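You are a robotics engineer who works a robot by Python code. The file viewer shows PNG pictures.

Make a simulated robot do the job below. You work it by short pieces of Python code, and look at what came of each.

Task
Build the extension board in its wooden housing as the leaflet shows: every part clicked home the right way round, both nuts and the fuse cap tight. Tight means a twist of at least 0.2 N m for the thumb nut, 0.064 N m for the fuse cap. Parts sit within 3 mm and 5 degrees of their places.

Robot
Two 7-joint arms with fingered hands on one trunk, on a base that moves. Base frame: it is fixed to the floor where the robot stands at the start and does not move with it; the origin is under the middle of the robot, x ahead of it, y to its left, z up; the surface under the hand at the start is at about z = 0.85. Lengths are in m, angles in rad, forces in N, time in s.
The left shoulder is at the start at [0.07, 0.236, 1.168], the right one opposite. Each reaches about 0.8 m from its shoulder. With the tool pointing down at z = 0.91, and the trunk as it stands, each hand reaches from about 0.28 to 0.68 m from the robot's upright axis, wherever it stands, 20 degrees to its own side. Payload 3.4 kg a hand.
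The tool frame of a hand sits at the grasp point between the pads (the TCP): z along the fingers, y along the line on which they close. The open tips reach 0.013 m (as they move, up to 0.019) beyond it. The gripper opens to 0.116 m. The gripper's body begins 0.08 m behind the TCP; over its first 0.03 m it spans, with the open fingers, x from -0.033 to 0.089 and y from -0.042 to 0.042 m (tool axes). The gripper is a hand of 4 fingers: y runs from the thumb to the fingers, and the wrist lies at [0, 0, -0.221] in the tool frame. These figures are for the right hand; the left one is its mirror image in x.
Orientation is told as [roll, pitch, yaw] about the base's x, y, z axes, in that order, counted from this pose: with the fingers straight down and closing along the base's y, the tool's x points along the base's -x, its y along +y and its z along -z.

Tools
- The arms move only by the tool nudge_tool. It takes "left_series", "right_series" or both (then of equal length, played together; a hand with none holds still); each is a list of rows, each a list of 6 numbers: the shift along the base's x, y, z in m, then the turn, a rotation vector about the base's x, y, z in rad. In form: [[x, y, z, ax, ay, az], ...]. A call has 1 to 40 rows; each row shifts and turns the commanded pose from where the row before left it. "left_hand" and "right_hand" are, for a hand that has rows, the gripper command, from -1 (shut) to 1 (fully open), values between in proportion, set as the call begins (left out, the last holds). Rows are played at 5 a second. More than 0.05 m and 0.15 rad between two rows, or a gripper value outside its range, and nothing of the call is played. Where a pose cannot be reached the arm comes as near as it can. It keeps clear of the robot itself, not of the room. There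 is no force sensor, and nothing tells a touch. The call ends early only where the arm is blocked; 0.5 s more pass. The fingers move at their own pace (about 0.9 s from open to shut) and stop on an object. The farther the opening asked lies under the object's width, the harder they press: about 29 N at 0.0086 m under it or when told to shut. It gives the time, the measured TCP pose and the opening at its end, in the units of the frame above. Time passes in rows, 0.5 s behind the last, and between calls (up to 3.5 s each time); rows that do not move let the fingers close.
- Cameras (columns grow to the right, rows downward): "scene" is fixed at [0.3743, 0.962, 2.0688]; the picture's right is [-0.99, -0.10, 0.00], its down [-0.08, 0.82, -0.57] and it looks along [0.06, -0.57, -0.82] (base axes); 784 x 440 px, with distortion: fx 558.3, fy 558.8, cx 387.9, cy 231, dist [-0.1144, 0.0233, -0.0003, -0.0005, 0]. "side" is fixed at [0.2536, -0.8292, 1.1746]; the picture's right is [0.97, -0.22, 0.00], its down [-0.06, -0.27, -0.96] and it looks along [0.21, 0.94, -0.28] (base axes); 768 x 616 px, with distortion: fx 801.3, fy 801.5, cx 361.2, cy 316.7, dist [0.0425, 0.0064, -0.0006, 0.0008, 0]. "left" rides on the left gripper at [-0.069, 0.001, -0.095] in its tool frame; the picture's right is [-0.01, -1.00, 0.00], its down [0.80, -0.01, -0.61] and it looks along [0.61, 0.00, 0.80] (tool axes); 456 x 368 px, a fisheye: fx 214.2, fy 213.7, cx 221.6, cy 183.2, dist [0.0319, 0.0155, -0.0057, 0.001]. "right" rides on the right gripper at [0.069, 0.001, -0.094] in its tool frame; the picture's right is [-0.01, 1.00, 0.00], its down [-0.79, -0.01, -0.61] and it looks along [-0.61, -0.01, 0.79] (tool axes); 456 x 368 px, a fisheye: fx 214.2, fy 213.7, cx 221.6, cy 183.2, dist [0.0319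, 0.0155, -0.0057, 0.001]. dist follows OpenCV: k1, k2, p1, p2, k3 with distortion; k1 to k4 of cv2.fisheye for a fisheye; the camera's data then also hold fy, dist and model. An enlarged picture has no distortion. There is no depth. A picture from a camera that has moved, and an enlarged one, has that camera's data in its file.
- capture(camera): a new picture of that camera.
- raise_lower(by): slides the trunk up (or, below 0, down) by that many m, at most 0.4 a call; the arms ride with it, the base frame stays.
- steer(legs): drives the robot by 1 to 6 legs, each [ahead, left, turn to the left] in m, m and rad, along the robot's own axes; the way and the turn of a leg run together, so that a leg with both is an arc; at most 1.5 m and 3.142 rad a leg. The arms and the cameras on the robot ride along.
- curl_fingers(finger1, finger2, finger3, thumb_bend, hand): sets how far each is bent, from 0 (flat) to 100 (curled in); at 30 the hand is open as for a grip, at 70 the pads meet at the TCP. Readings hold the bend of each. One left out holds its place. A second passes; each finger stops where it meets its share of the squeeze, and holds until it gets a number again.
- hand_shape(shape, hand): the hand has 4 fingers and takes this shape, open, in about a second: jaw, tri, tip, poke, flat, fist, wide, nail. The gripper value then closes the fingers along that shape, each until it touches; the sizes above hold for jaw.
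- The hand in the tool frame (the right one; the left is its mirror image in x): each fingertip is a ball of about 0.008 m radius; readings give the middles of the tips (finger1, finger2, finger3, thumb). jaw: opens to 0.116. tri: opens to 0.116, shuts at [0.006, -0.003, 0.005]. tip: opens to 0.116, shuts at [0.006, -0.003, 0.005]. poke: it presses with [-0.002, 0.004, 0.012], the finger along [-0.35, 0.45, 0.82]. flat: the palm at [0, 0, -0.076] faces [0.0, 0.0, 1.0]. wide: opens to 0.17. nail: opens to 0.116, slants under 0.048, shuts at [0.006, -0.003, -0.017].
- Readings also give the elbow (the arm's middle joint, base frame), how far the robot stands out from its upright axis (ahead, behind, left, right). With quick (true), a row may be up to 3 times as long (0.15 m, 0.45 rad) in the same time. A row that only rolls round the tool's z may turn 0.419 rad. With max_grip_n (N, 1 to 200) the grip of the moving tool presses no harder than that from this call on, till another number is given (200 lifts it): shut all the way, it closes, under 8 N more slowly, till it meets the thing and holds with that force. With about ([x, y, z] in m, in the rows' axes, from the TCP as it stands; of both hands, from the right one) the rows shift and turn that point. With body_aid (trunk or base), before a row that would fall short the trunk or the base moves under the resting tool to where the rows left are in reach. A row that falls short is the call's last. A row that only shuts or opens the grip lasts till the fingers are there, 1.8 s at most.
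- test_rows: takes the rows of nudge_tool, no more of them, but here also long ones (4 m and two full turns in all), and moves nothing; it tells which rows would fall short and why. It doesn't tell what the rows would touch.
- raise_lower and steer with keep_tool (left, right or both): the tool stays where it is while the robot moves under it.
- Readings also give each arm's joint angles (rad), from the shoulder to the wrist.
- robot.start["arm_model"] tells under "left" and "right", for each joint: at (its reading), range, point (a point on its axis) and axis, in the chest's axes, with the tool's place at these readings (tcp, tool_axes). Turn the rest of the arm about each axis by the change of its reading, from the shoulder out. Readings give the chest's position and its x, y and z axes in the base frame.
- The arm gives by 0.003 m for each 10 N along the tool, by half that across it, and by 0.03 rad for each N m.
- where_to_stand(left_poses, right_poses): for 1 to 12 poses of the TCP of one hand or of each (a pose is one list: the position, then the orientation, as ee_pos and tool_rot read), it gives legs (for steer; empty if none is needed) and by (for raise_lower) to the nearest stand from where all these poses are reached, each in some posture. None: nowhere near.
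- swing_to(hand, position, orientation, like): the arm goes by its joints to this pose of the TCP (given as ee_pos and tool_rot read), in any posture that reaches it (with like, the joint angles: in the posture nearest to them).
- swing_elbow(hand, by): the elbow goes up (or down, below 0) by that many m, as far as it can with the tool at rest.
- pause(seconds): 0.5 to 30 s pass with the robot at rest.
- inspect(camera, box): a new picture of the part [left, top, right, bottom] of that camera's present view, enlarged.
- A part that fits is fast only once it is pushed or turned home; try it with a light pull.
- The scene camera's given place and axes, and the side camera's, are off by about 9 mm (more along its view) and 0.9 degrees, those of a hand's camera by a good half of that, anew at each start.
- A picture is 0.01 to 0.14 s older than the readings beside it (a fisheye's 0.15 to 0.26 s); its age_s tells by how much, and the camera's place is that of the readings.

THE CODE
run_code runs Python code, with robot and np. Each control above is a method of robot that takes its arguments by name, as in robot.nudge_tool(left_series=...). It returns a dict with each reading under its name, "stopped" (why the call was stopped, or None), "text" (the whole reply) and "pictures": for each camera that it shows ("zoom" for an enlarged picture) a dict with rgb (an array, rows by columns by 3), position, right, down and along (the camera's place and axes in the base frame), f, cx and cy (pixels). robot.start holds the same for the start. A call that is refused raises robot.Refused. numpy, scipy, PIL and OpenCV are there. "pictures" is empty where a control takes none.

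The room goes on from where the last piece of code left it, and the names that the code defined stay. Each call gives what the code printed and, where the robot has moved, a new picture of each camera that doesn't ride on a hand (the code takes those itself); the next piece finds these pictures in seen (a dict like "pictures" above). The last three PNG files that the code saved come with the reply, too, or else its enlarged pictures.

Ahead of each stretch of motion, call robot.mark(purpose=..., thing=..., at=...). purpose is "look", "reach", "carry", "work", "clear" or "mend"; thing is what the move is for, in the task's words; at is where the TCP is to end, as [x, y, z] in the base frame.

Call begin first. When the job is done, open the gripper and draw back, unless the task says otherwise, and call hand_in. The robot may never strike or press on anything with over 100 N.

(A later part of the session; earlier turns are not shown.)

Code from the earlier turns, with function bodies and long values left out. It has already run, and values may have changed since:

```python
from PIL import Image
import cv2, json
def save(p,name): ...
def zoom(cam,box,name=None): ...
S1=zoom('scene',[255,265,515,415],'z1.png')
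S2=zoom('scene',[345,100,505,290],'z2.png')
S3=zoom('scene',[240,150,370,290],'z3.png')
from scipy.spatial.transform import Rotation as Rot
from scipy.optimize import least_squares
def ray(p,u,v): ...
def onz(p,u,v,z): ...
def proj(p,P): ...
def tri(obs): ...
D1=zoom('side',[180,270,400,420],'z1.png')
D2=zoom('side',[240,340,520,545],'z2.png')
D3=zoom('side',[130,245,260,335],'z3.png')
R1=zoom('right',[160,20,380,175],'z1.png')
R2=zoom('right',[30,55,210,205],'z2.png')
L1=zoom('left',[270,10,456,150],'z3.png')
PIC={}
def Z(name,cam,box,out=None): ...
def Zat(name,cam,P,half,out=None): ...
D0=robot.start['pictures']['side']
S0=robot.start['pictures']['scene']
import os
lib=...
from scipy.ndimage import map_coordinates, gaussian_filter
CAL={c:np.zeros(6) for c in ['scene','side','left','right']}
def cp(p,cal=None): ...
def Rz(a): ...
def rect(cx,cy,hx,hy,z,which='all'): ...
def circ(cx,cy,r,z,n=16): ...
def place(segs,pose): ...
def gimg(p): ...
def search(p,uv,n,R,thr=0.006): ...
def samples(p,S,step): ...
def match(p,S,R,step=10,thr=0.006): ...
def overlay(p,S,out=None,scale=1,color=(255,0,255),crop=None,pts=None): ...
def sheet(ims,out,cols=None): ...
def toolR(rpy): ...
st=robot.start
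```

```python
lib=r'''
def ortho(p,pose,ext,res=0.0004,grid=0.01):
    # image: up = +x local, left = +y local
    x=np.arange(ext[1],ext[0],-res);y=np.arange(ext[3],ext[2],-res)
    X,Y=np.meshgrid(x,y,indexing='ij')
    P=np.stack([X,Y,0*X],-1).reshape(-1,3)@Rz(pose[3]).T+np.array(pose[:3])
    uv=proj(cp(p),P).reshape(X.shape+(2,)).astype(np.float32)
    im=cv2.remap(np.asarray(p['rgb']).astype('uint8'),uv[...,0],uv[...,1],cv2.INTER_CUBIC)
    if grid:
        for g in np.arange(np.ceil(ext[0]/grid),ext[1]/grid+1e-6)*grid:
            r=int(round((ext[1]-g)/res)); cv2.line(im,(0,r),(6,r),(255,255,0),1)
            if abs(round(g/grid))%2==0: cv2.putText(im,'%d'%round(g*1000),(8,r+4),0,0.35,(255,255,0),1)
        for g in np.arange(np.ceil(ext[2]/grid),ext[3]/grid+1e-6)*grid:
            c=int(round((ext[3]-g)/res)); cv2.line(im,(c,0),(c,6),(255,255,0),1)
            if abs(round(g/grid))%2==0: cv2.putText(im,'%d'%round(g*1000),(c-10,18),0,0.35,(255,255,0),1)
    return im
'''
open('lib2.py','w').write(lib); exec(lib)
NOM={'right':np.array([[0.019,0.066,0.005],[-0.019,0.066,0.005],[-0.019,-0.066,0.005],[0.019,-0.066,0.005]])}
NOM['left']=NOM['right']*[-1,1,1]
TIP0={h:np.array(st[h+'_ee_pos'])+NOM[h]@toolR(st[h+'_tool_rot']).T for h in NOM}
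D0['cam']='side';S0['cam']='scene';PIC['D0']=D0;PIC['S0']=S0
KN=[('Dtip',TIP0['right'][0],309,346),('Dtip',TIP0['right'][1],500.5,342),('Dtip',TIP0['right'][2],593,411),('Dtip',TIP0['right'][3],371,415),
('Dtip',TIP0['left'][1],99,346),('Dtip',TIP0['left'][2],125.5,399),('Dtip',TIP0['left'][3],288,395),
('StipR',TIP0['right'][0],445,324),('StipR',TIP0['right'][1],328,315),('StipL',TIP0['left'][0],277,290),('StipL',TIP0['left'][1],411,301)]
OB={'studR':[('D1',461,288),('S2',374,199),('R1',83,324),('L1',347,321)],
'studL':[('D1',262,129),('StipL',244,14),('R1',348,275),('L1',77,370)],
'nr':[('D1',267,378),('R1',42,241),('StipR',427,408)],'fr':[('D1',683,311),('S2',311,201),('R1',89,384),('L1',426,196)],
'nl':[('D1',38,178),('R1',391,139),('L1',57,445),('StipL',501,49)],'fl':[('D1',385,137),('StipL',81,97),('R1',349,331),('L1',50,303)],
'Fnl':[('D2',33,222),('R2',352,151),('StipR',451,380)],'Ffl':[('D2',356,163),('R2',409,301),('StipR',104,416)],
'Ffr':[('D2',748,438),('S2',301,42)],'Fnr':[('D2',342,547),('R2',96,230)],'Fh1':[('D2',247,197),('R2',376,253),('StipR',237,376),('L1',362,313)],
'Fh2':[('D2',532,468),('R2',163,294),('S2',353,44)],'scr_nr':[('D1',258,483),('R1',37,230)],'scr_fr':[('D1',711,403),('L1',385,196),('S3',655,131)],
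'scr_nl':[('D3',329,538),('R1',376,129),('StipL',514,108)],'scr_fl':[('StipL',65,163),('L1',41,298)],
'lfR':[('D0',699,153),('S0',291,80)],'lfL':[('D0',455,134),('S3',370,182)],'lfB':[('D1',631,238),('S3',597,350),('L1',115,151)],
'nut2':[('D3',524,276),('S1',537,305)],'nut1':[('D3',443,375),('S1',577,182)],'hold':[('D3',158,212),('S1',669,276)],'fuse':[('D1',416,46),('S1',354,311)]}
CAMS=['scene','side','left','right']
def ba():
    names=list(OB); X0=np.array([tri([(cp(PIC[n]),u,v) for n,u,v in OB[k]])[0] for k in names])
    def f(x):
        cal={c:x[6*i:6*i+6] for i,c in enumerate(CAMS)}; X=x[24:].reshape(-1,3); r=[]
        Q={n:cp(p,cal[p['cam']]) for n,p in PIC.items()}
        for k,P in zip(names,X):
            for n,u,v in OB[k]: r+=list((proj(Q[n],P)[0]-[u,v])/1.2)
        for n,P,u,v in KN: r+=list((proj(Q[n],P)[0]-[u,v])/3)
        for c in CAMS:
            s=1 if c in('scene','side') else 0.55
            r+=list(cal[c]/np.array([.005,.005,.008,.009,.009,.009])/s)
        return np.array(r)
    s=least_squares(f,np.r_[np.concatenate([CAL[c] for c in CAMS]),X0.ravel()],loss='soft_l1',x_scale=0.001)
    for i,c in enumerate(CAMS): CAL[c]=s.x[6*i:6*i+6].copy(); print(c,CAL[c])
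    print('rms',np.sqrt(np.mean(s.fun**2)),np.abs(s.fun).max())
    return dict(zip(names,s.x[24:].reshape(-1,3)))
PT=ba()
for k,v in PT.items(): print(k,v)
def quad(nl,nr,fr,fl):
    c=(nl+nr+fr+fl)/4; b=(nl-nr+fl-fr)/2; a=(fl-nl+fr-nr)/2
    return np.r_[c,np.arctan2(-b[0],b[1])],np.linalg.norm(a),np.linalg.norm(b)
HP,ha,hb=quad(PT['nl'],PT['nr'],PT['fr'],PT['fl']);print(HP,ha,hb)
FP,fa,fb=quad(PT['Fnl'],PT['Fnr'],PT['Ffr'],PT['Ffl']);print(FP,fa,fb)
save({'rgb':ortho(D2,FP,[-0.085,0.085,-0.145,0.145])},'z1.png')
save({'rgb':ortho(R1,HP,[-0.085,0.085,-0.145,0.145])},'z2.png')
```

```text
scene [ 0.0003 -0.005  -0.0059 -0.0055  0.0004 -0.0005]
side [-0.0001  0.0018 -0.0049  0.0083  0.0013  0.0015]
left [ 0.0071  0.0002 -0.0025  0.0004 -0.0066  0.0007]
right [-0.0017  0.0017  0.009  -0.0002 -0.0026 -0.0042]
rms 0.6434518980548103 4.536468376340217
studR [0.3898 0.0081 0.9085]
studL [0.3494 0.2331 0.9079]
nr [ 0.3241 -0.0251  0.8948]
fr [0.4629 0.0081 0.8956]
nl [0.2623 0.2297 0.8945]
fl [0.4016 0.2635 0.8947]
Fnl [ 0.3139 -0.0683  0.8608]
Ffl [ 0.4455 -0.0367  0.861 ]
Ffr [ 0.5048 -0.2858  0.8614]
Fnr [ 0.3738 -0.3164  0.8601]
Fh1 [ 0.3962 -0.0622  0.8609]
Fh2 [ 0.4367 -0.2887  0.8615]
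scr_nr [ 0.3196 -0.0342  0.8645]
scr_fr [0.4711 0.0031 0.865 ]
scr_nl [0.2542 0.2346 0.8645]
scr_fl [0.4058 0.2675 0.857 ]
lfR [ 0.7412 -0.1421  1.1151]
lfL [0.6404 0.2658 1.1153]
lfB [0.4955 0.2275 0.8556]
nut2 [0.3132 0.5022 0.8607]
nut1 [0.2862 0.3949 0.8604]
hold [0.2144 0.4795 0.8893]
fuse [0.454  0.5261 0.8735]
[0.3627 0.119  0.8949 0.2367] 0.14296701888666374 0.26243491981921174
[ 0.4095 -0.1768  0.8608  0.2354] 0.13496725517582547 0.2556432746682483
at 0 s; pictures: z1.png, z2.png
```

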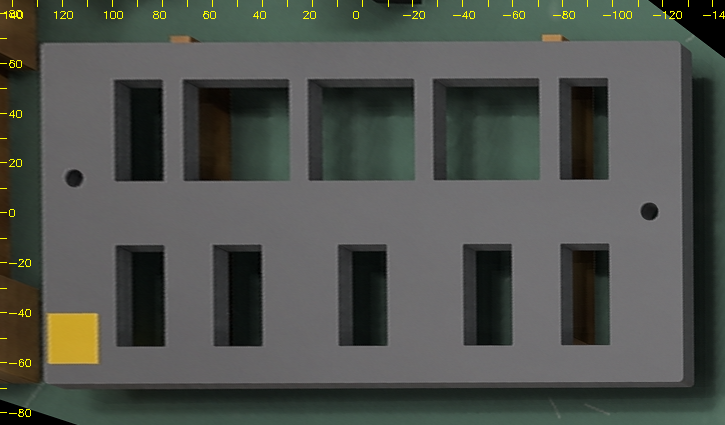

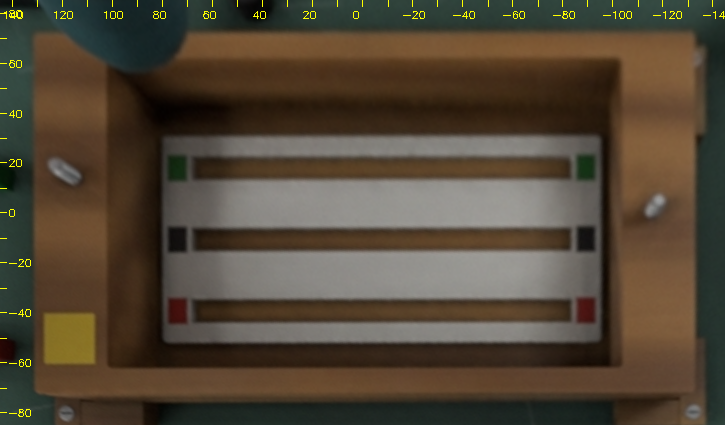

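```python
lib=r'''
PAR={};PRI={};OBJ={};SHOT={}
def setp(k,v,sig=None,mean=None):
    PAR[k]=np.array(v,float)
    if sig is not None: PRI[k]=(np.array(v if mean is None else mean,float),np.ones(len(v))*np.array(sig,float))
def boxhide(o,P,boxes):
    hid=np.zeros(len(P),bool); d=P-o
    for lo,hi in boxes:
        lo=np.array(lo)+3e-4;hi=np.array(hi)-3e-4
        with np.errstate(divide='ignore',invalid='ignore'):
            t1=(lo-o)/d;t2=(hi-o)/d
        tn=np.minimum(t1,t2).max(1);tf=np.maximum(t1,t2).min(1)
        hid|=(tn<tf)&(tn<1)&(tf>0)
    return hid
def boxsegs(hx,hy,z0,z1,top=True,bot=True,cx=0,cy=0):
    s=[]
    if top: s+=rect(cx,cy,hx,hy,z1)
    if bot: s+=rect(cx,cy,hx,hy,z0)
    for a in(-1,1):
        for b in(-1,1): s.append((np.array([cx+a*hx,cy+b*hy,z0]),np.array([cx+a*hx,cy+b*hy,z1])))
    return s
def m_house(d):
    hx,hy,ix,iy,dz,px,py,gp,gw,gl,sx,sy=d
    s=rect(0,0,hx,hy,0)+rect(0,0,ix,iy,0)+rect(sx,sy,.01,.01,0)+rect(0,0,px,py,-dz)
    for k in(-1,0,1): s+=rect(k*gp,0,gw,gl,-dz)
    b=[([-hx,-hy,-.045],[-ix,hy,0]),([ix,-hy,-.045],[hx,hy,0]),([-hx,iy,-.045],[hx,hy,0]),([-hx,-hy,-.045],[hx,-iy,0])]
    return s,b
def wins(ra,wa,wb,nb,p1,p2):
    s=[]
    for k in(-1,0,1): s+=rect(ra,k*p1,wa,wb,0)+rect(-ra,k*p1,wa,nb,0)
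    for k in(-1,1): s+=rect(ra,k*p2,wa,nb,0)+rect(-ra,k*p2,wa,nb,0)
    return s
def m_frame(d):
    hx,hy,ra,wa,wb,nb,p1,p2,sx,sy,th=d
    s=rect(0,0,hx,hy,0)+wins(ra,wa,wb,nb,p1,p2)+rect(sx,sy,.01,.01,0)+rect(0,0,hx,hy,-th)
    return s,[([-hx,-hy,-th],[hx,hy,0])]
def m_cover(d):
    hx,hy,ra,wa,wb,nb,p1,p2,th=d
    s=rect(0,0,hx,hy,0)+wins(ra,wa,wb,nb,p1,p2)+boxsegs(hx,hy,-th,0,top=False)
    return s,[([-hx,-hy,-th],[hx,hy,0])]
def m_mod(d):   # origin: middle of the head's top; x along the long way
    hx,hy,hh,bx,by,bh=d
    s=boxsegs(hx,hy,-hh,0)+boxsegs(bx,by,-hh-bh,-hh,top=False)
    return s,[([-hx,-hy,-hh],[hx,hy,0]),([-bx,-by,-hh-bh],[bx,by,-hh+.001])]
def m_bar(d):   # origin: middle of the top; y along
    hx,hy,h,sx,sy=d
    return boxsegs(hx,hy,-h,0)+rect(0,0,sx,sy,0),[([-hx,-hy,-h],[hx,hy,0])]
MODEL={'house':m_house,'frame':m_frame,'cover':m_cover,'sock':m_mod,'mod':m_mod,'bar':m_bar}
def addobj(n,kind,pose,sig=(.01,.01,.01,.1,1e-4,1e-4)):
    OBJ[n]=kind; pose=list(pose)+[0]*(6-len(pose)); setp('P:'+n,pose,sig)
def poseR(p): return Rz(p[3])@Rot.from_euler('xy',p[4:6]).as_matrix()
def osegs(n,V=None):
    V=V or PAR; s,b=MODEL[OBJ[n]](V['D:'+OBJ[n]]); return place(s,V['P:'+n])
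def calof(p,V):
    c=V['C:'+p['cam']]
    if p.get('shot') and 'S:'+p['shot'] in V: c=c+V['S:'+p['shot']]
    return c
_cp0=cp
def cp(p,cal=None): return _cp0(p,calof(p,PAR) if cal is None else cal)
def hidden(q,P,names):
    hid=np.zeros(len(P),bool)
    for n in names:
        po=PAR['P:'+n];R=poseR(po); _,b=MODEL[OBJ[n]](PAR['D:'+OBJ[n]])
        hid|=boxhide((q['position']-po[:3])@R,(P-po[:3])@R,b)
    return hid
def caphide(q,P,caps):
    o=q['position'];d=P-o;L=np.linalg.norm(d,axis=1);d=d/L[:,None];hid=np.zeros(len(P),bool)
    for c,r in caps:
        t=np.clip(d@(c-o),0,L); hid|=np.linalg.norm(o+d*t[:,None]-c,axis=1)<r
    return hid
def fingercaps(rd,hands=('left','right')):
    caps=[]
    for h in hands:
        R=toolR(rd[h+'_tool_rot']);t=np.array(rd[h+'_ee_pos'])
        for tp in np.array(rd[h+'_fingertips']):
            sg=1 if (len(caps)//17)%4<2 else -1
            k1=tp+[0,sg*.007,-.03]; k2=np.array([np.sign(tp[0])*.019,tp[1]+sg*.016,-.06]); k3=np.array([np.sign(tp[0])*.019,sg*.03,-.11])
            pts=list(np.linspace(tp,k1,6))+list(np.linspace(k1,k2,6))[1:]+list(np.linspace(k2,k3,7))[1:]
            for i,c in enumerate(pts): caps.append((t+R@c,.0098 if i<4 else .013))
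    return caps
class Edge:
    def __init__(s,pn,on,occ=(),w=1,skip=()): s.pn=pn;s.on=on;s.occ=list(occ);s.w=w;s.skip=set(skip);s.m=None
    def keys(s):
        p=PIC[s.pn];k=['C:'+p['cam'],'P:'+s.on,'D:'+OBJ[s.on]]
        if p.get('shot'): k.append('S:'+p['shot'])
        return k
    def rematch(s,R):
        p=PIC[s.pn];S=osegs(s.on);i,t,uv,n=match(p,S,R)
        if len(i):
            P=S[i,0]+(S[i,1]-S[i,0])*t[:,None];q=cp(p)
            ok=~hidden(q,P,[s.on]+s.occ)&~np.isin(i,list(s.skip))
            if p.get('caps'): ok&=~caphide(q,P,p['caps'])
            i,t,uv,n=i[ok],t[ok],uv[ok],n[ok]
        s.m=(i,t,uv,n)
    def res(s,V):
        i,t,uv,n=s.m
        if len(i)==0: return np.zeros(0)
        p=PIC[s.pn];S=osegs(s.on,V);P=S[i,0]+(S[i,1]-S[i,0])*t[:,None]
        return ((proj(_cp0(p,calof(p,V)),P)-uv)*n).sum(1)/0.7
class Pt:
    def __init__(s,pn,P,u,v,sig=1.5,w=1): s.pn=pn;s.P=P;s.uv=np.array([u,v]);s.sig=sig;s.w=w;s.on=P if isinstance(P,str) else 'pt'
    def keys(s):
        p=PIC[s.pn];k=['C:'+p['cam']]+(['X:'+s.P] if isinstance(s.P,str) else [])
        if p.get('shot'): k.append('S:'+p['shot'])
        return k
    def rematch(s,R): pass
    def res(s,V):
        p=PIC[s.pn];P=V['X:'+s.P] if isinstance(s.P,str) else s.P
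        return (proj(_cp0(p,calof(p,V)),P)[0]-s.uv)/s.sig
COV={}
def solve(blocks,free,Rs=(6,4,3),new=None,it=3,show=True):
    keys=[k for k in dict.fromkeys(k for b in blocks for k in b.keys()) if any(k==f or (f.endswith('*') and k.startswith(f[:-1])) for f in free)]
    off={};n=0
    for k in keys: off[k]=n;n+=len(PAR[k])
    for R in Rs:
        for b in blocks:
            if new is None or b in new or getattr(b,'m',0) is None: b.rematch(R)
        for _ in range(it):
            A=np.zeros((n,n));g=np.zeros(n)
            for b in blocks:
                r=b.res(PAR)
                if len(r)==0: continue
                ks=[k for k in b.keys() if k in off];cols=[];ix=[]
                if not ks: continue
                for k in ks:
                    for j in range(len(PAR[k])):
                        V=dict(PAR);V[k]=PAR[k].copy();V[k][j]+=1e-6
                        cols.append((b.res(V)-r)/1e-6);ix.append(off[k]+j)
                J=np.array(cols).T; c=max(1.5,R/2.5) if isinstance(b,Edge) else 3
                w=b.w/(1+(r/c)**2)
                if isinstance(b,Edge): w=w*min(1,25/len(r))**0.7
                A[np.ix_(ix,ix)]+=J.T@(J*w[:,None]);g[ix]+=J.T@(r*w)
            for k in keys:
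                m,s=PRI.get(k,(PAR[k],np.ones(len(PAR[k]))));sl=np.arange(off[k],off[k]+len(m))
                A[sl,sl]+=1/s**2;g[sl]+=(PAR[k]-m)/s**2
            dx=-np.linalg.solve(A,g)
            for k in keys: PAR[k]=PAR[k]+dx[off[k]:off[k]+len(PAR[k])]
    C=np.sqrt(np.diag(np.linalg.inv(A)))
    for k in keys: COV[k]=C[off[k]:off[k]+len(PAR[k])]
    if show:
        out=[]
        for b in blocks:
            if isinstance(b,Edge) and (new is None or b in new):
                r=b.res(PAR)*0.7; out.append('%s/%s n%d %.2f'%(b.pn,b.on,len(r),np.median(np.abs(r)) if len(r) else 0))
        print('; '.join(out))
def pr(*ks):
    for k in ks: print(k,np.round(PAR[k]*1000,1),'+-',np.round(COV.get(k,np.zeros(1))*1000,2))
def vis(pn,names,out=None,scale=1,crop=None,pts=None):
    p=PIC[pn];q=cp(p);S=[]
    for n in names:
        for a,b in osegs(n):
            m=int(np.clip(np.linalg.norm(b-a)/.004,1,40));t=np.linspace(0,1,m+1)[:,None];P=a+(b-a)*t
            h=hidden(q,(P[1:]+P[:-1])/2,names)
            S+=[(P[i],P[i+1]) for i in range(m) if not h[i] and (m<4 or i%2==0)]
    return overlay(p,S,out,scale,crop=crop,pts=pts)
'''
open('lib3.py','w').write(lib); exec(lib)
for c in CAMS:
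    setp('C:'+c,CAL[c],np.array([.005,.005,.008,.009,.009,.009])*(1 if c in('scene','side') else .55),np.zeros(6))
setp('D:house',[.0715,.1315,.0615,.102,.033,.046,.098,.0315,.005,.084,-.05,.117],.004)
setp('D:frame',[.068,.128,.033,.0203,.0213,.0097,.05,.089,-.05,.116,.003],.002)
addobj('house','house',HP);addobj('frame','frame',FP)
for k,v in PT.items(): setp('X:'+k,v,0.05)
BL=[Pt(n,P,u,v,3) for n,P,u,v in KN]+[Pt(n,k,u,v,1.5) for k in OB for n,u,v in OB[k]]
Z('Ra','right',[165,35,285,170]);Z('Rb','right',[260,25,380,150]);Z('Rc','right',[90,55,190,170]);Z('La','left',[270,25,370,145]);Z('Lb','left',[360,25,456,140])
Z('Sa','scene',[380,175,485,235]);Z('Sb','scene',[380,225,485,285]);Z('Sc','scene',[375,108,480,168])
for n,p in PIC.items():
    if p['cam'] in('left','right'): p['caps']=fingercaps(st,[p['cam']])
    else: p['caps']=fingercaps(st)
new=[Edge(n,'house') for n in['D1','R1','Ra','Rb','La','Lb','L1','Sa','Sb']]+[Edge(n,'frame') for n in['D2','R2','Rc','StipR','Sc']]
BL+=new
solve(BL,['P:*','D:*'],Rs=(10,7))
solve(BL,['C:*','P:*','D:*','X:*'],Rs=(7,5,3))
pr('C:scene','C:side','C:left','C:right','P:house','P:frame','D:house','D:frame')
vis('D1',['house','frame'],'z1.png');sheet([vis(n,['house','frame']) for n in['Ra','Rb','La','Lb']],'z2.png',2);sheet([vis(n,['house','frame']) for n in['Sa','Sb']],'z3.png',1)
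```

```text
D1/house n363 0.22; R1/house n349 0.26; Ra/house n406 0.26; Rb/house n365 0.20; La/house n434 0.34; Lb/house n349 0.37; L1/house n336 0.39; Sa/house n320 0.54; Sb/house n197 0.38; D2/frame n560 0.31; R2/frame n204 0.42; Rc/frame n304 0.51; StipR/frame n384 0.41; Sc/frame n315 0.34
D1/house n364 0.11; R1/house n345 0.24; Ra/house n410 0.14; Rb/house n361 0.17; La/house n424 0.15; Lb/house n350 0.13; L1/house n335 0.18; Sa/house n307 0.21; Sb/house n188 0.18; D2/frame n560 0.09; R2/frame n204 0.25; Rc/frame n307 0.14; StipR/frame n383 0.14; Sc/frame n311 0.14
C:scene [-1.6 -7.8 -7.5 -7.7  2.  -0.2] +- [1.48 1.4  2.88 1.05 1.01 1.26]
C:side [ 0.2  0.6 -1.7  7.4  0.2  3.7] +- [1.12 0.69 2.69 0.59 1.13 0.75]
C:left [ 3.5  1.6 -1.4  4.2 -4.7  4.1] +- [0.68 0.76 0.67 1.94 1.71 1.52]
C:right [ 0.1  1.4  9.3  1.  -2.9 -5.1] +- [0.82 0.58 0.45 1.69 1.09 1.03]
P:house [362.2 119.7 895.4 239.2  -0.    0. ] +- [0.25 0.69 0.47 1.27 0.1  0.1 ]
P:frame [ 409.  -175.4  861.5  238.8    0.    -0. ] +- [0.46 1.24 0.54 1.31 0.1  0.1 ]
D:house [ 71.9 131.8  61.7 102.7  34.9  46.   98.   31.9   5.2  87.  -49.8 117.7] +- [0.17 0.3  0.15 0.24 0.13 0.12 0.26 0.08 0.03 0.29 0.24 0.34]
D:frame [ 67.8 127.7  32.9  20.1  21.1   9.6  49.9  88.7 -49.8 115.6   2.8] +- [0.16 0.3  0.09 0.07 0.09 0.06 0.14 0.22 0.2  0.33 0.11]
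at 0 s; pictures: z1.png, z2.png, z3.png
```

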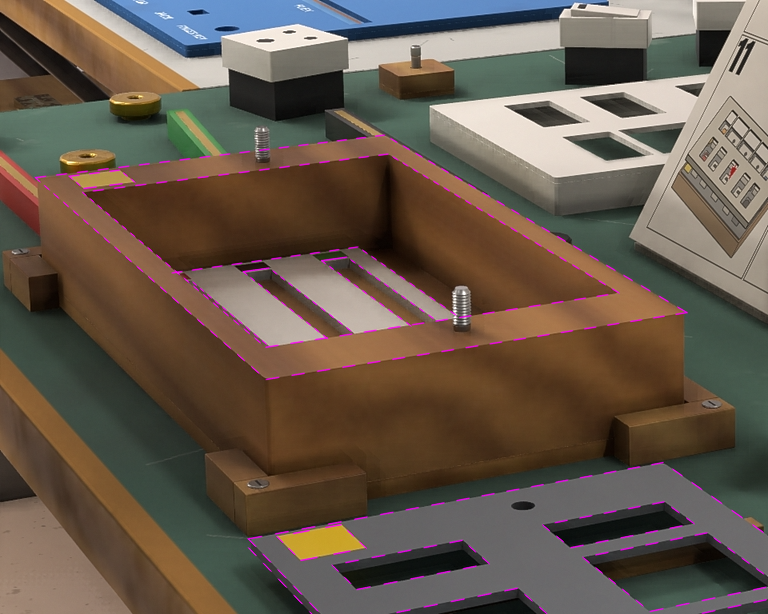

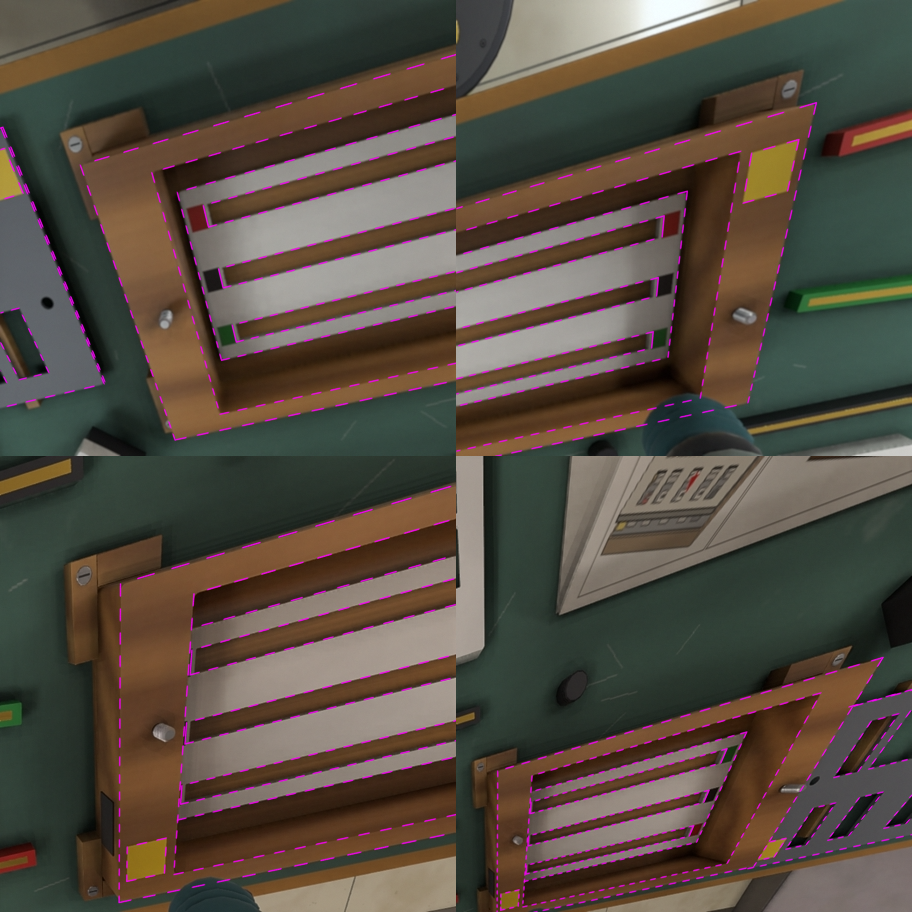

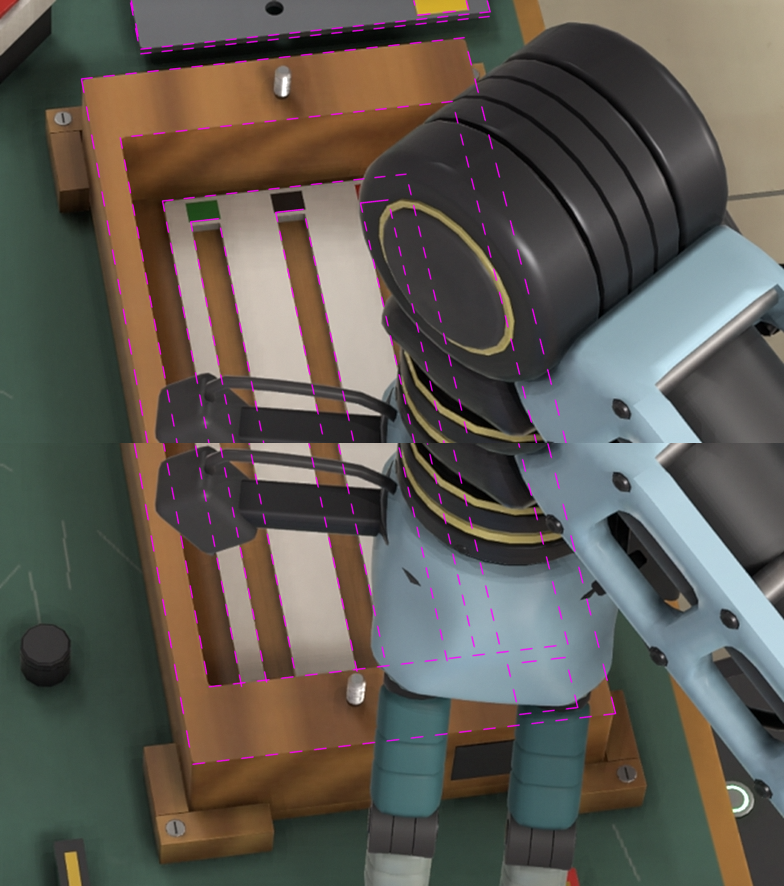

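```python
Z('Sbar','scene',[378,272,490,362]);Z('Scov','scene',[258,270,392,352]);Z('Lbar','left',[135,0,285,155]);Z('Lbar2','left',[140,55,220,160]);Z('Lbar3','left',[215,55,290,140]);Z('Rbar','right',[360,40,456,160])
for n in ['Lbar','Lbar2','Lbar3','Rbar']: PIC[n]['caps']=fingercaps(st,[PIC[n]['cam']])
PIC['Sbar']['caps']=fingercaps(st)
save(PIC['Sbar'],'z1.png');save(PIC['Scov'],'z2.png');sheet([PIC[n]['rgb'] for n in['Lbar','Lbar2','Lbar3','Rbar']],'z3.png',2)
```

```text
at 0 s; pictures: z1.png, z2.png, z3.png
```

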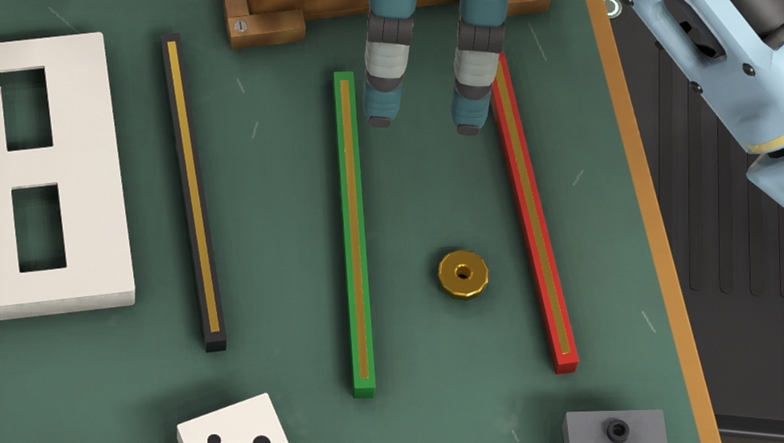

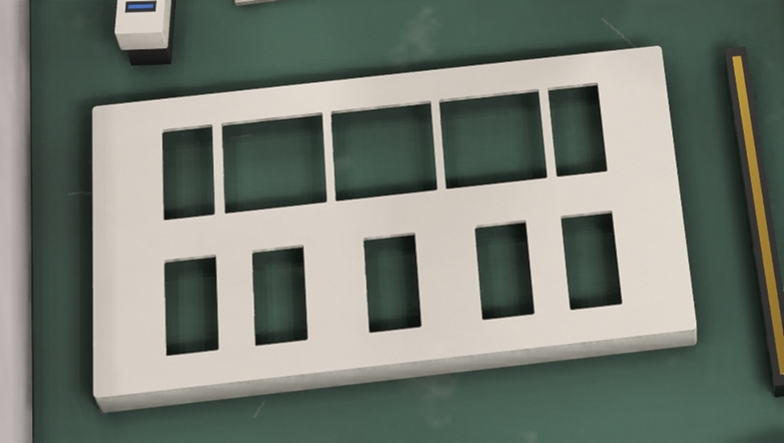

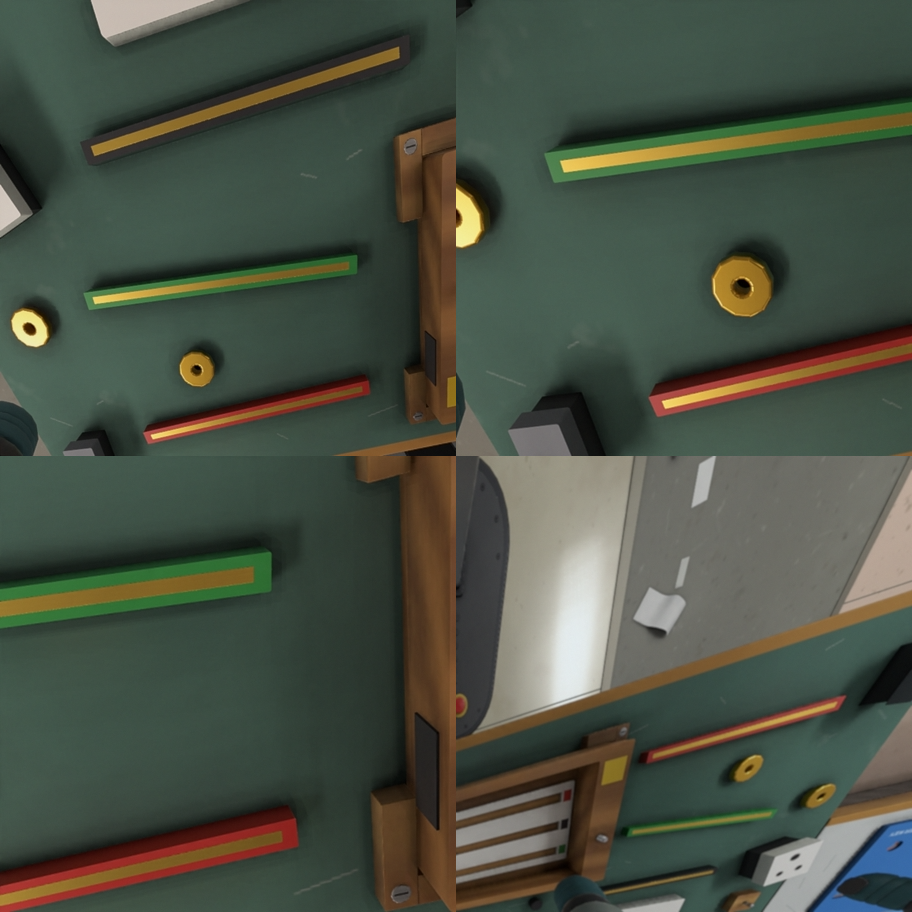

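```python
def seg2pose(p,uv1,uv2,z,alongy=False):
    A=onz(cp(p),*uv1,z);B=onz(cp(p),*uv2,z);d=B-A
    return np.r_[(A+B)/2,np.arctan2(d[1],d[0])-(np.pi/2 if alongy else 0)],np.linalg.norm(d)
setp('D:house',[.072,.132,.062,.103,.035,.046,.098,.032,.0052,.0852,-.05,.118],[1e-4,1e-4,1e-4,1e-4,3e-4,1e-4,1e-4,3e-5,2e-4,2e-4,3e-4,3e-4])
setp('D:frame',[.068,.128,.033,.0202,.0212,.0097,.05,.089,-.05,.116,.003],[1e-4,1e-4,5e-5,2e-4,2e-4,2e-4,3e-5,5e-5,3e-4,3e-4,3e-4])
p=PIC['Sbar']
setp('D:bar',[.005,.085,.010,.002,.081],.002)
for n,a,b in [('black',(171,34),(214,340)),('green',(343,72),(364,387)),('red',(496,54),(567,363))]:
    po,L=seg2pose(p,a,b,0.861,True);print(n,po,L);addobj(n,'bar',po)
p=PIC['Scov']
c=[onz(cp(p),u,v,0.865) for u,v in[(93,106),(661,45),(696,329),(94,398)]]
# socket row (+x of the cover) lies toward -y
CP,ca,cb=quad(c[3],c[2],c[1],c[0]);print(CP,ca,cb)
setp('D:cover',[.07,.13,.033,.023,.0235,.012,.05,.089,.015],.003);addobj('cover','cover',CP)
new=[Edge(n,b,['house']) for n in['Sbar','Lbar','Lbar2','Lbar3','Rbar','D3'] for b in['black','green','red']]+[Edge('Scov','cover'),Edge('D1','cover'),Edge('L1','cover'),Edge('Lbar','cover')]
PIC['D1']['mask']=[[(625,250),(745,0),(768,0),(768,320)]]
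BL+=new
solve(BL,['P:black','P:green','P:red','P:cover','D:bar','D:cover'],Rs=(7,5,4),new=new)
solve(BL,['C:*','P:*','D:*','X:*'],Rs=(3,3),show=False)
pr('C:scene','C:side','C:left','C:right','P:house','P:frame','D:house','D:frame','D:bar','D:cover','P:black','P:green','P:red','P:cover')
sheet([vis('Sbar',['black','green','red']),vis('Scov',['cover'])],'z1.png',1);vis('D3',['black','green','red','house'],'z2.png')
```

```text
black [0.4216 0.361  0.861  0.2222] 0.16859719875749724
green [0.3405 0.3758 0.861  0.123 ] 0.16906265312290764
red [0.2542 0.3557 0.861  0.2337] 0.16887579007770387
[ 0.5877  0.3826  0.865  -1.3464] 0.14402409845323796 0.2632377578274542
Sbar/black n161 0.37; Sbar/green n160 0.89; Sbar/red n141 0.70; Lbar/black n171 0.25; Lbar/green n136 0.26; Lbar/red n115 0.13; Lbar2/black n0 0.00; Lbar2/green n195 0.15; Lbar2/red n140 0.42; Lbar3/black n0 0.00; Lbar3/green n131 0.25; Lbar3/red n148 0.35; Rbar/black n43 0.41; Rbar/green n76 0.28; Rbar/red n103 1.33; D3/black n0 0.00; D3/green n37 0.73; D3/red n74 0.32; Scov/cover n534 0.38; D1/cover n138 0.20; L1/cover n34 0.15; Lbar/cover n26 0.17
C:scene [ -0.6  -8.8 -11.3  -8.5   1.2   0.7] +- [1.29 1.   1.02 0.7  0.91 1.11]
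C:side [-0.2  0.8 -4.2  7.   1.   4.4] +- [1.11 0.45 0.87 0.49 1.08 0.64]
C:left [ 2.9  1.6 -1.7  4.9 -5.5  5.6] +- [0.56 0.47 0.38 1.28 0.92 1.01]
C:right [-0.5  1.3  8.9  0.7 -2.4 -5.1] +- [0.59 0.51 0.32 1.43 0.95 0.97]
P:house [362.1 119.5 895.  238.6  -0.   -0. ] +- [0.24 0.53 0.26 1.2  0.1  0.1 ]
P:frame [ 409.  -176.3  861.   238.1    0.     0. ] +- [0.45 0.58 0.28 1.24 0.1  0.1 ]
D:house [ 72.  132.1  61.9 103.   35.   46.1  98.1  32.    5.3  85.2 -50.  118. ] +- [0.05 0.07 0.05 0.06 0.09 0.05 0.08 0.02 0.03 0.15 0.18 0.18]
D:frame [ 68.  128.   33.   20.1  21.2   9.7  50.   89.  -50.  115.9   2.9] +- [0.05 0.07 0.04 0.05 0.07 0.05 0.03 0.04 0.15 0.17 0.1 ]
D:bar [ 5.1 85.3  9.6  2.1 80.4] +- [0.02 0.12 0.1  0.02 0.19]
D:cover [ 72.1 132.3  32.9  22.7  23.   11.5  50.   89.   16.6] +- [0.09 0.14 0.1  0.1  0.13 0.08 0.12 0.13 0.15]
P:black [421.4 362.1 861.6 231.3  -0.    0. ] +- [0.35 0.61 0.44 1.42 0.1  0.1 ]
P:green [340.  377.1 860.  122.9   0.   -0. ] +- [0.34 0.57 0.32 1.25 0.1  0.1 ]
P:red [253.8 356.7 860.7 241.8  -0.   -0. ] +- [0.33 0.57 0.31 1.31 0.1  0.1 ]
P:cover [  588.1   384.    866.9 -1346.5    -0.      0. ] +- [0.41 0.64 0.34 1.42 0.1  0.1 ]
at 0 s; pictures: z1.png, z2.png
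```

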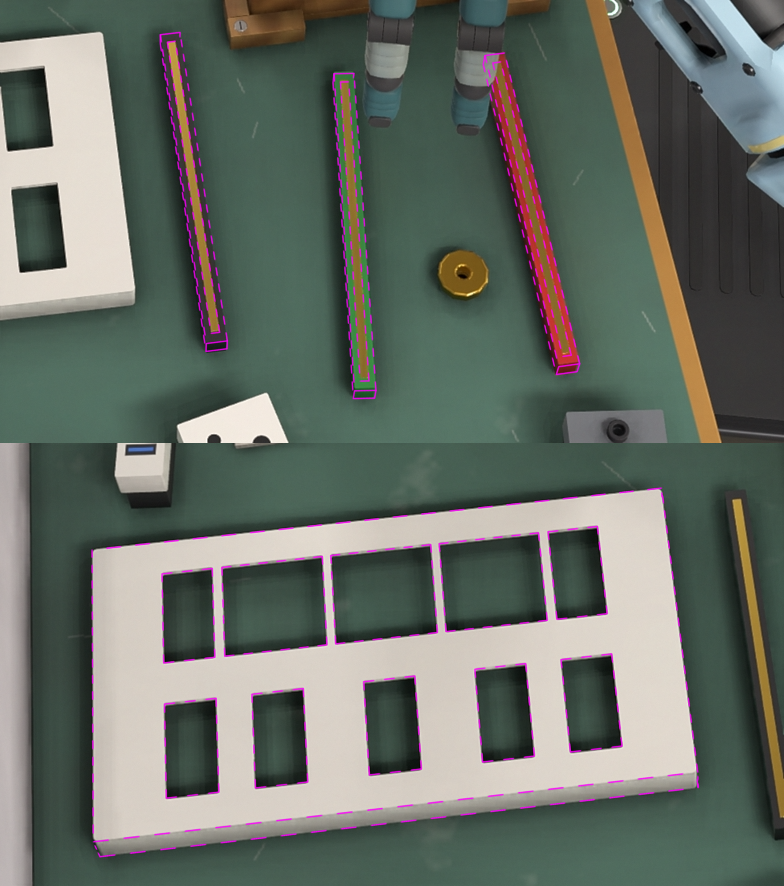

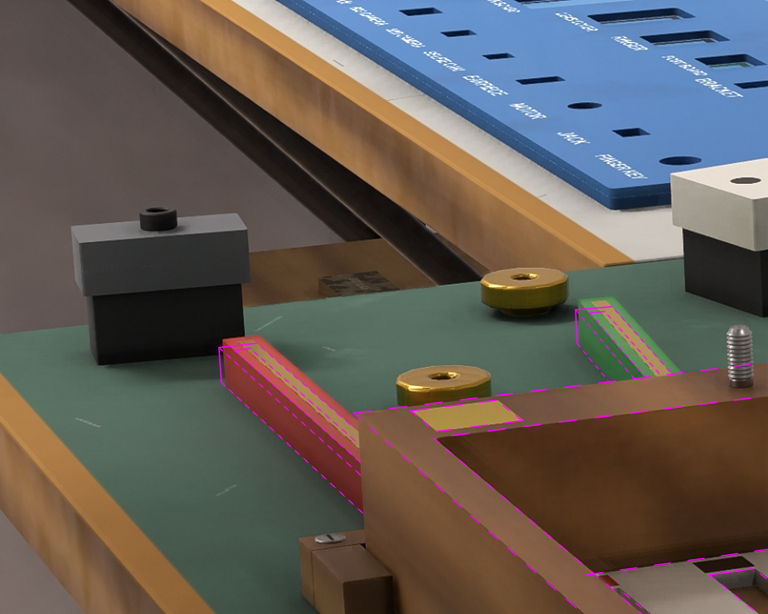

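```python
setp('D:bar',[.005,.085,.012,.002,.081],[3e-4,5e-4,5e-4,3e-4,1e-3])
for n,a,b in [('black',(171,34),(214,340)),('green',(343,72),(364,387)),('red',(496,54),(567,363))]:
    po,L=seg2pose(PIC['Sbar'],a,b,0.862,True);addobj(n,'bar',po,(.01,.01,.0005,.1,1e-4,1e-4))
new=[b for b in BL if b.on in('black','green','red')]
solve(BL,['P:black','P:green','P:red','D:bar'],Rs=(5,4,3),new=new)
solve(BL,['C:*','P:*','D:*','X:*'],Rs=(3,3),show=False)
pr('C:scene','C:side','C:left','C:right','P:house','D:bar','P:black','P:green','P:red','P:cover')
Z('Sm1','scene',[268,345,398,400]);Z('Sm2','scene',[375,335,505,390]);Z('Sm3','scene',[230,150,330,215]);Z('Sm4','scene',[230,215,330,290]);Z('Sm5','scene',[335,130,440,195])
Z('Dm1','side',[390,345,515,445]);Z('Dm2','side',[620,310,740,400]);Z('Dm3','side',[225,235,400,320])
sheet([PIC[n]['rgb'] for n in['Sm1','Sm2','Sm3','Sm4']],'z1.png',2);save(PIC['Dm1'],'z2.png');save(PIC['Sm5'],'z3.png')
```

```text
Sbar/black n160 0.18; Sbar/green n158 0.38; Sbar/red n141 0.81; Lbar/black n171 0.15; Lbar/green n137 0.36; Lbar/red n115 0.30; Lbar2/black n0 0.00; Lbar2/green n196 0.25; Lbar2/red n141 0.20; Lbar3/black n0 0.00; Lbar3/green n130 0.26; Lbar3/red n147 0.17; Rbar/black n43 0.79; Rbar/green n76 0.89; Rbar/red n103 0.57; D3/black n0 0.00; D3/green n54 0.31; D3/red n93 0.21
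C:scene [ -0.8  -8.  -10.1  -7.9   1.3   0.8] +- [1.27 0.95 0.95 0.65 0.9  1.1 ]
C:side [ 0.1  0.7 -5.5  6.5  0.8  4.3] +- [1.1  0.45 0.83 0.44 1.07 0.63]
C:left [ 3.7  1.8 -2.1  4.8 -7.2  4. ] +- [0.56 0.43 0.34 1.19 0.9  0.98]
C:right [-0.6  1.   9.3  0.6 -3.2 -4.7] +- [0.58 0.49 0.29 1.38 0.92 0.96]
P:house [362.2 119.3 894.5 238.7  -0.   -0. ] +- [0.24 0.53 0.2  1.19 0.1  0.1 ]
D:bar [ 5.  84.9 13.   2.1 80.1] +- [0.02 0.11 0.09 0.02 0.16]
P:black [421.6 362.1 862.2 231.3   0.    0. ] +- [0.34 0.59 0.31 1.42 0.1  0.1 ]
P:green [340.4 376.9 862.5 123.3  -0.    0. ] +- [0.34 0.56 0.23 1.23 0.1  0.1 ]
P:red [254.5 356.6 862.5 242.6  -0.   -0. ] +- [0.33 0.56 0.22 1.27 0.1  0.1 ]
P:cover [  588.2   383.7   866.3 -1347.2     0.      0. ] +- [0.4  0.63 0.26 1.41 0.1  0.1 ]
at 0 s; pictures: z1.png, z2.png, z3.png
```

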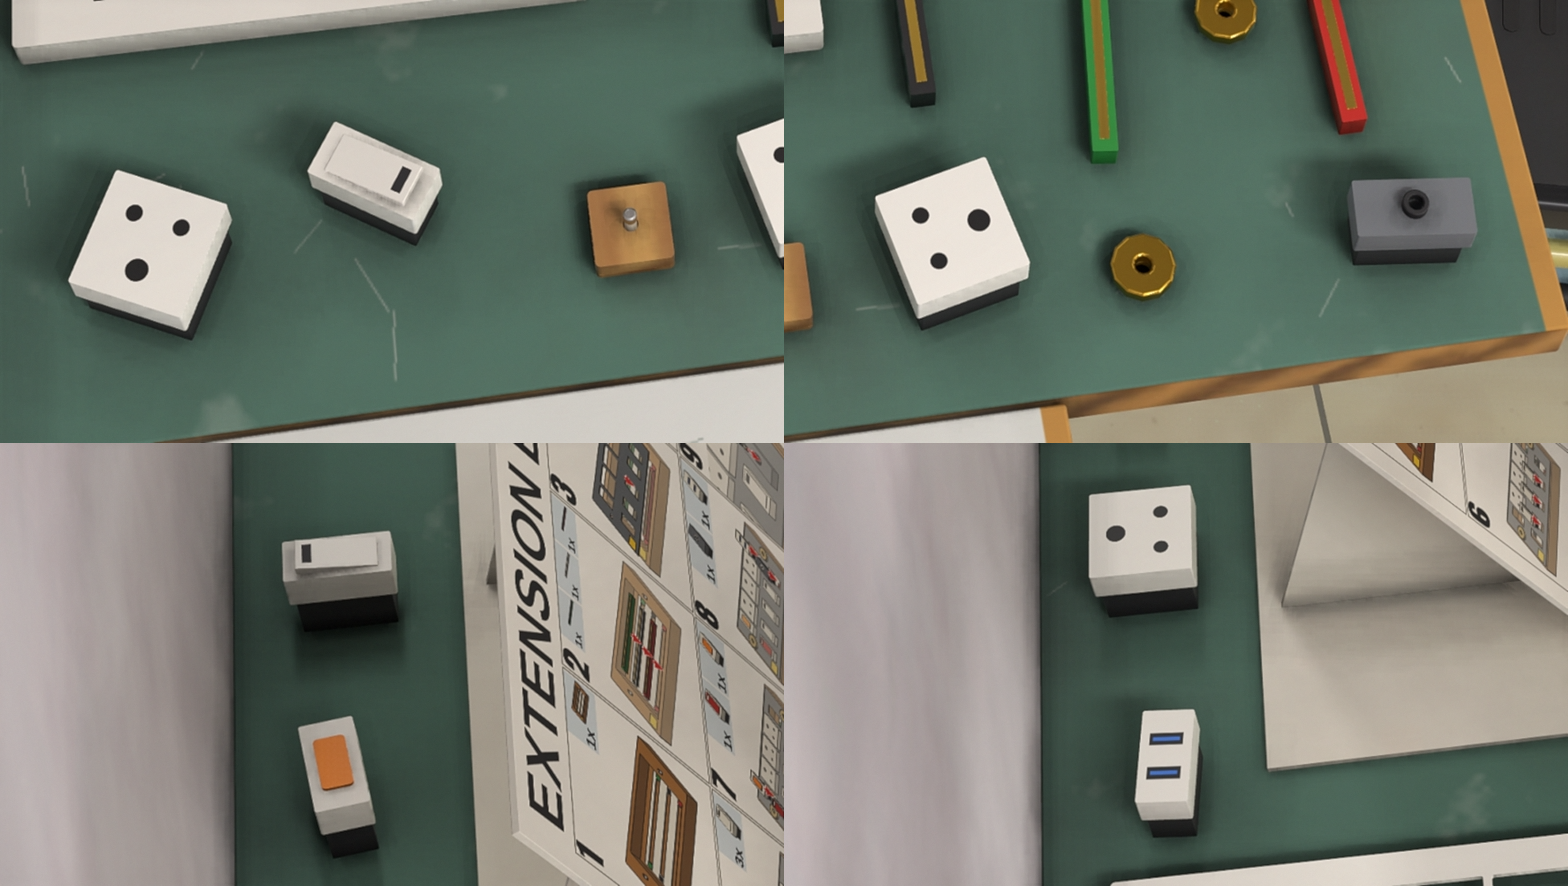

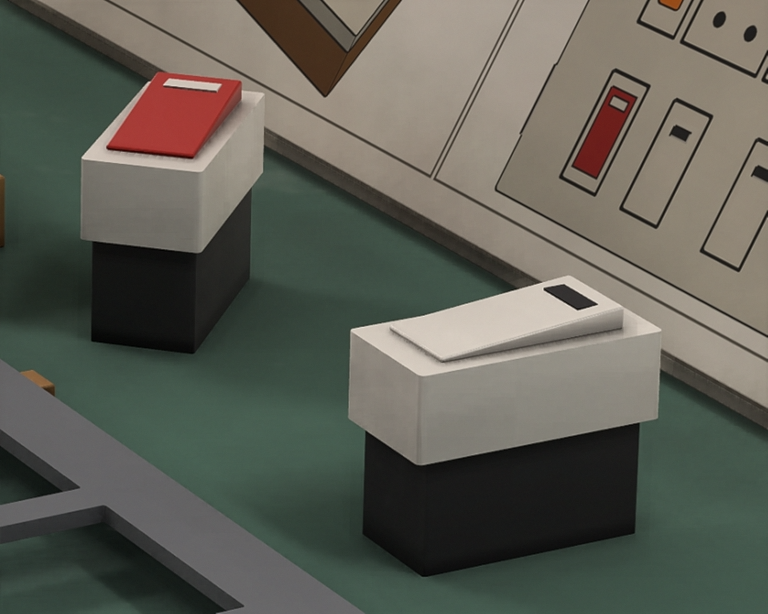

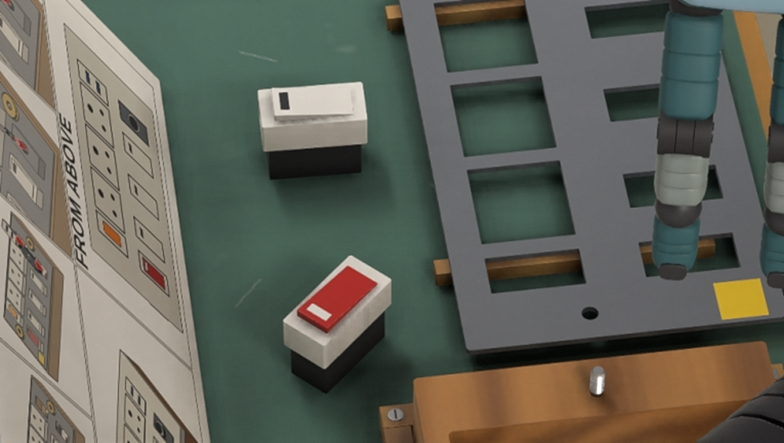

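```python
setp('D:mod',[.0225,.011,.015,.0195,.009,.02],.002);setp('D:sock',[.0225,.0225,.015,.0195,.0205,.02],.002)
zt=0.885
def quadpose(p,c,z):
    # c: top-face corners; first two are at the marked (+x) end
    P=np.array([onz(cp(p),u,v,z) for u,v in c]);d=(P[0]+P[1]-P[2]-P[3])/2
    return np.r_[P.mean(0),np.arctan2(d[1],d[0])]
INI={'sock2':('Sm1','sock',[(68,283),(181,318),(231,206),(117,170)]),'sw2':('Sm1','mod',[(442,170),(417,218),(307,171),(334,122)]),
'sock3':('Sm2','sock',[(203,157),(246,261),(133,303),(91,197)]),'holder':('Sm2','mod',[(687,177),(693,231),(571,234),(567,181)]),
'sw1':('Sm3','mod',[(281,98),(283,140),(396,128),(391,87)]),'lamp':('Sm3','mod',[(298,283),(353,273),(373,359),(318,370)]),
'sock1':('Sm4','sock',[(305,52),(307,135),(412,127),(408,43)]),'usb':('Sm4','mod',[(359,269),(411,267),(406,358),(351,361)]),
'sw3':('Sm5','mod',[(258,89),(261,126),(368,119),(363,82)]),'redsw':('Sm5','mod',[(284,320),(323,343),(392,279),(352,256)])}
new=[]
for n,(pn,kind,c) in INI.items():
    addobj(n,kind,quadpose(PIC[pn],c,zt),(.01,.01,.002,.2,1e-4,1e-4)); new.append(Edge(pn,n))
new+=[Edge('Dm1','sw3'),Edge('Dm1','redsw'),Edge('Dm2','sw1'),Edge('D3','holder'),Edge('D1','sock3'),Edge('D1','sw2'),Edge('R2','redsw'),Edge('R2','sw3')]
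BL+=new
fr=['P:'+n for n in INI]+['D:mod','D:sock']
solve(BL,fr,Rs=(14,10,7,4,3),new=new)
pr(*fr)
sheet([vis('Dm1',['sw3','redsw']),vis('D3',['holder'])],'z1.png',2)
sheet([vis('Sm1',['sock2','sw2']),vis('Sm2',['sock3','holder']),vis('Sm3',['sw1','lamp']),vis('Sm4',['sock1','usb'])],'z2.png',2)
```

```text
Sm1/sock2 n89 0.15; Sm1/sw2 n67 0.21; Sm2/sock3 n77 0.12; Sm2/holder n69 0.13; Sm3/sw1 n62 0.18; Sm3/lamp n58 0.17; Sm4/sock1 n66 0.08; Sm4/usb n61 0.17; Sm5/sw3 n63 0.19; Sm5/redsw n66 0.23; Dm1/sw3 n170 0.24; Dm1/redsw n129 0.18; Dm2/sw1 n148 0.16; D3/holder n99 0.17; D1/sock3 n59 0.07; D1/sw2 n48 0.60; R2/redsw n24 0.55; R2/sw3 n18 0.28
P:sock2 [ 628.9  560.6  885.1 1365.8    0.     0. ] +- [0.36 0.57 1.71 4.22 0.1  0.1 ]
P:sw2 [ 550.5  524.5  884.5 2812.3   -0.    -0. ] +- [0.07 0.07 0.1  4.58 0.1  0.1 ]
P:sock3 [  386.1   507.3   884.3 -2681.3     0.     -0. ] +- [0.06 0.07 0.09 3.57 0.1  0.1 ]
P:holder [  213.7   480.8   884.4 -3011.6     0.     -0. ] +- [0.04 0.06 0.04 3.78 0.1  0.1 ]
P:sw1 [806.4 -36.5 884.4 245.3  -0.    0. ] +- [0.05 0.06 0.04 2.56 0.1  0.1 ]
P:lamp [  783.2    72.5   886.  -1194.4     0.     -0. ] +- [0.6  1.32 1.8  4.38 0.1  0.1 ]
P:sock1 [753.1 177.9 885.1 225.1   0.    0. ] +- [0.55 1.13 1.75 5.71 0.1  0.1 ]
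P:usb [  717.6   290.4   885.9 -1426.7    -0.     -0. ] +- [0.51 1.   1.82 5.47 0.1  0.1 ]
P:sw3 [ 521.4 -145.   884.5  200.9   -0.    -0. ] +- [0.04 0.06 0.04 2.73 0.1  0.1 ]
P:redsw [ 499.   -38.2  884.5 1013.9   -0.    -0. ] +- [0.04 0.08 0.04 1.68 0.1  0.1 ]
D:mod [22.5 11.  15.  19.8  9.4 20. ] +- [0.03 0.02 0.03 0.03 0.03 0.04]
D:sock [22.5 22.6 15.1 17.3 17.1 21. ] +- [0.05 0.05 0.14 0.16 0.16 0.23]
at 0 s; pictures: z1.png, z2.png
```

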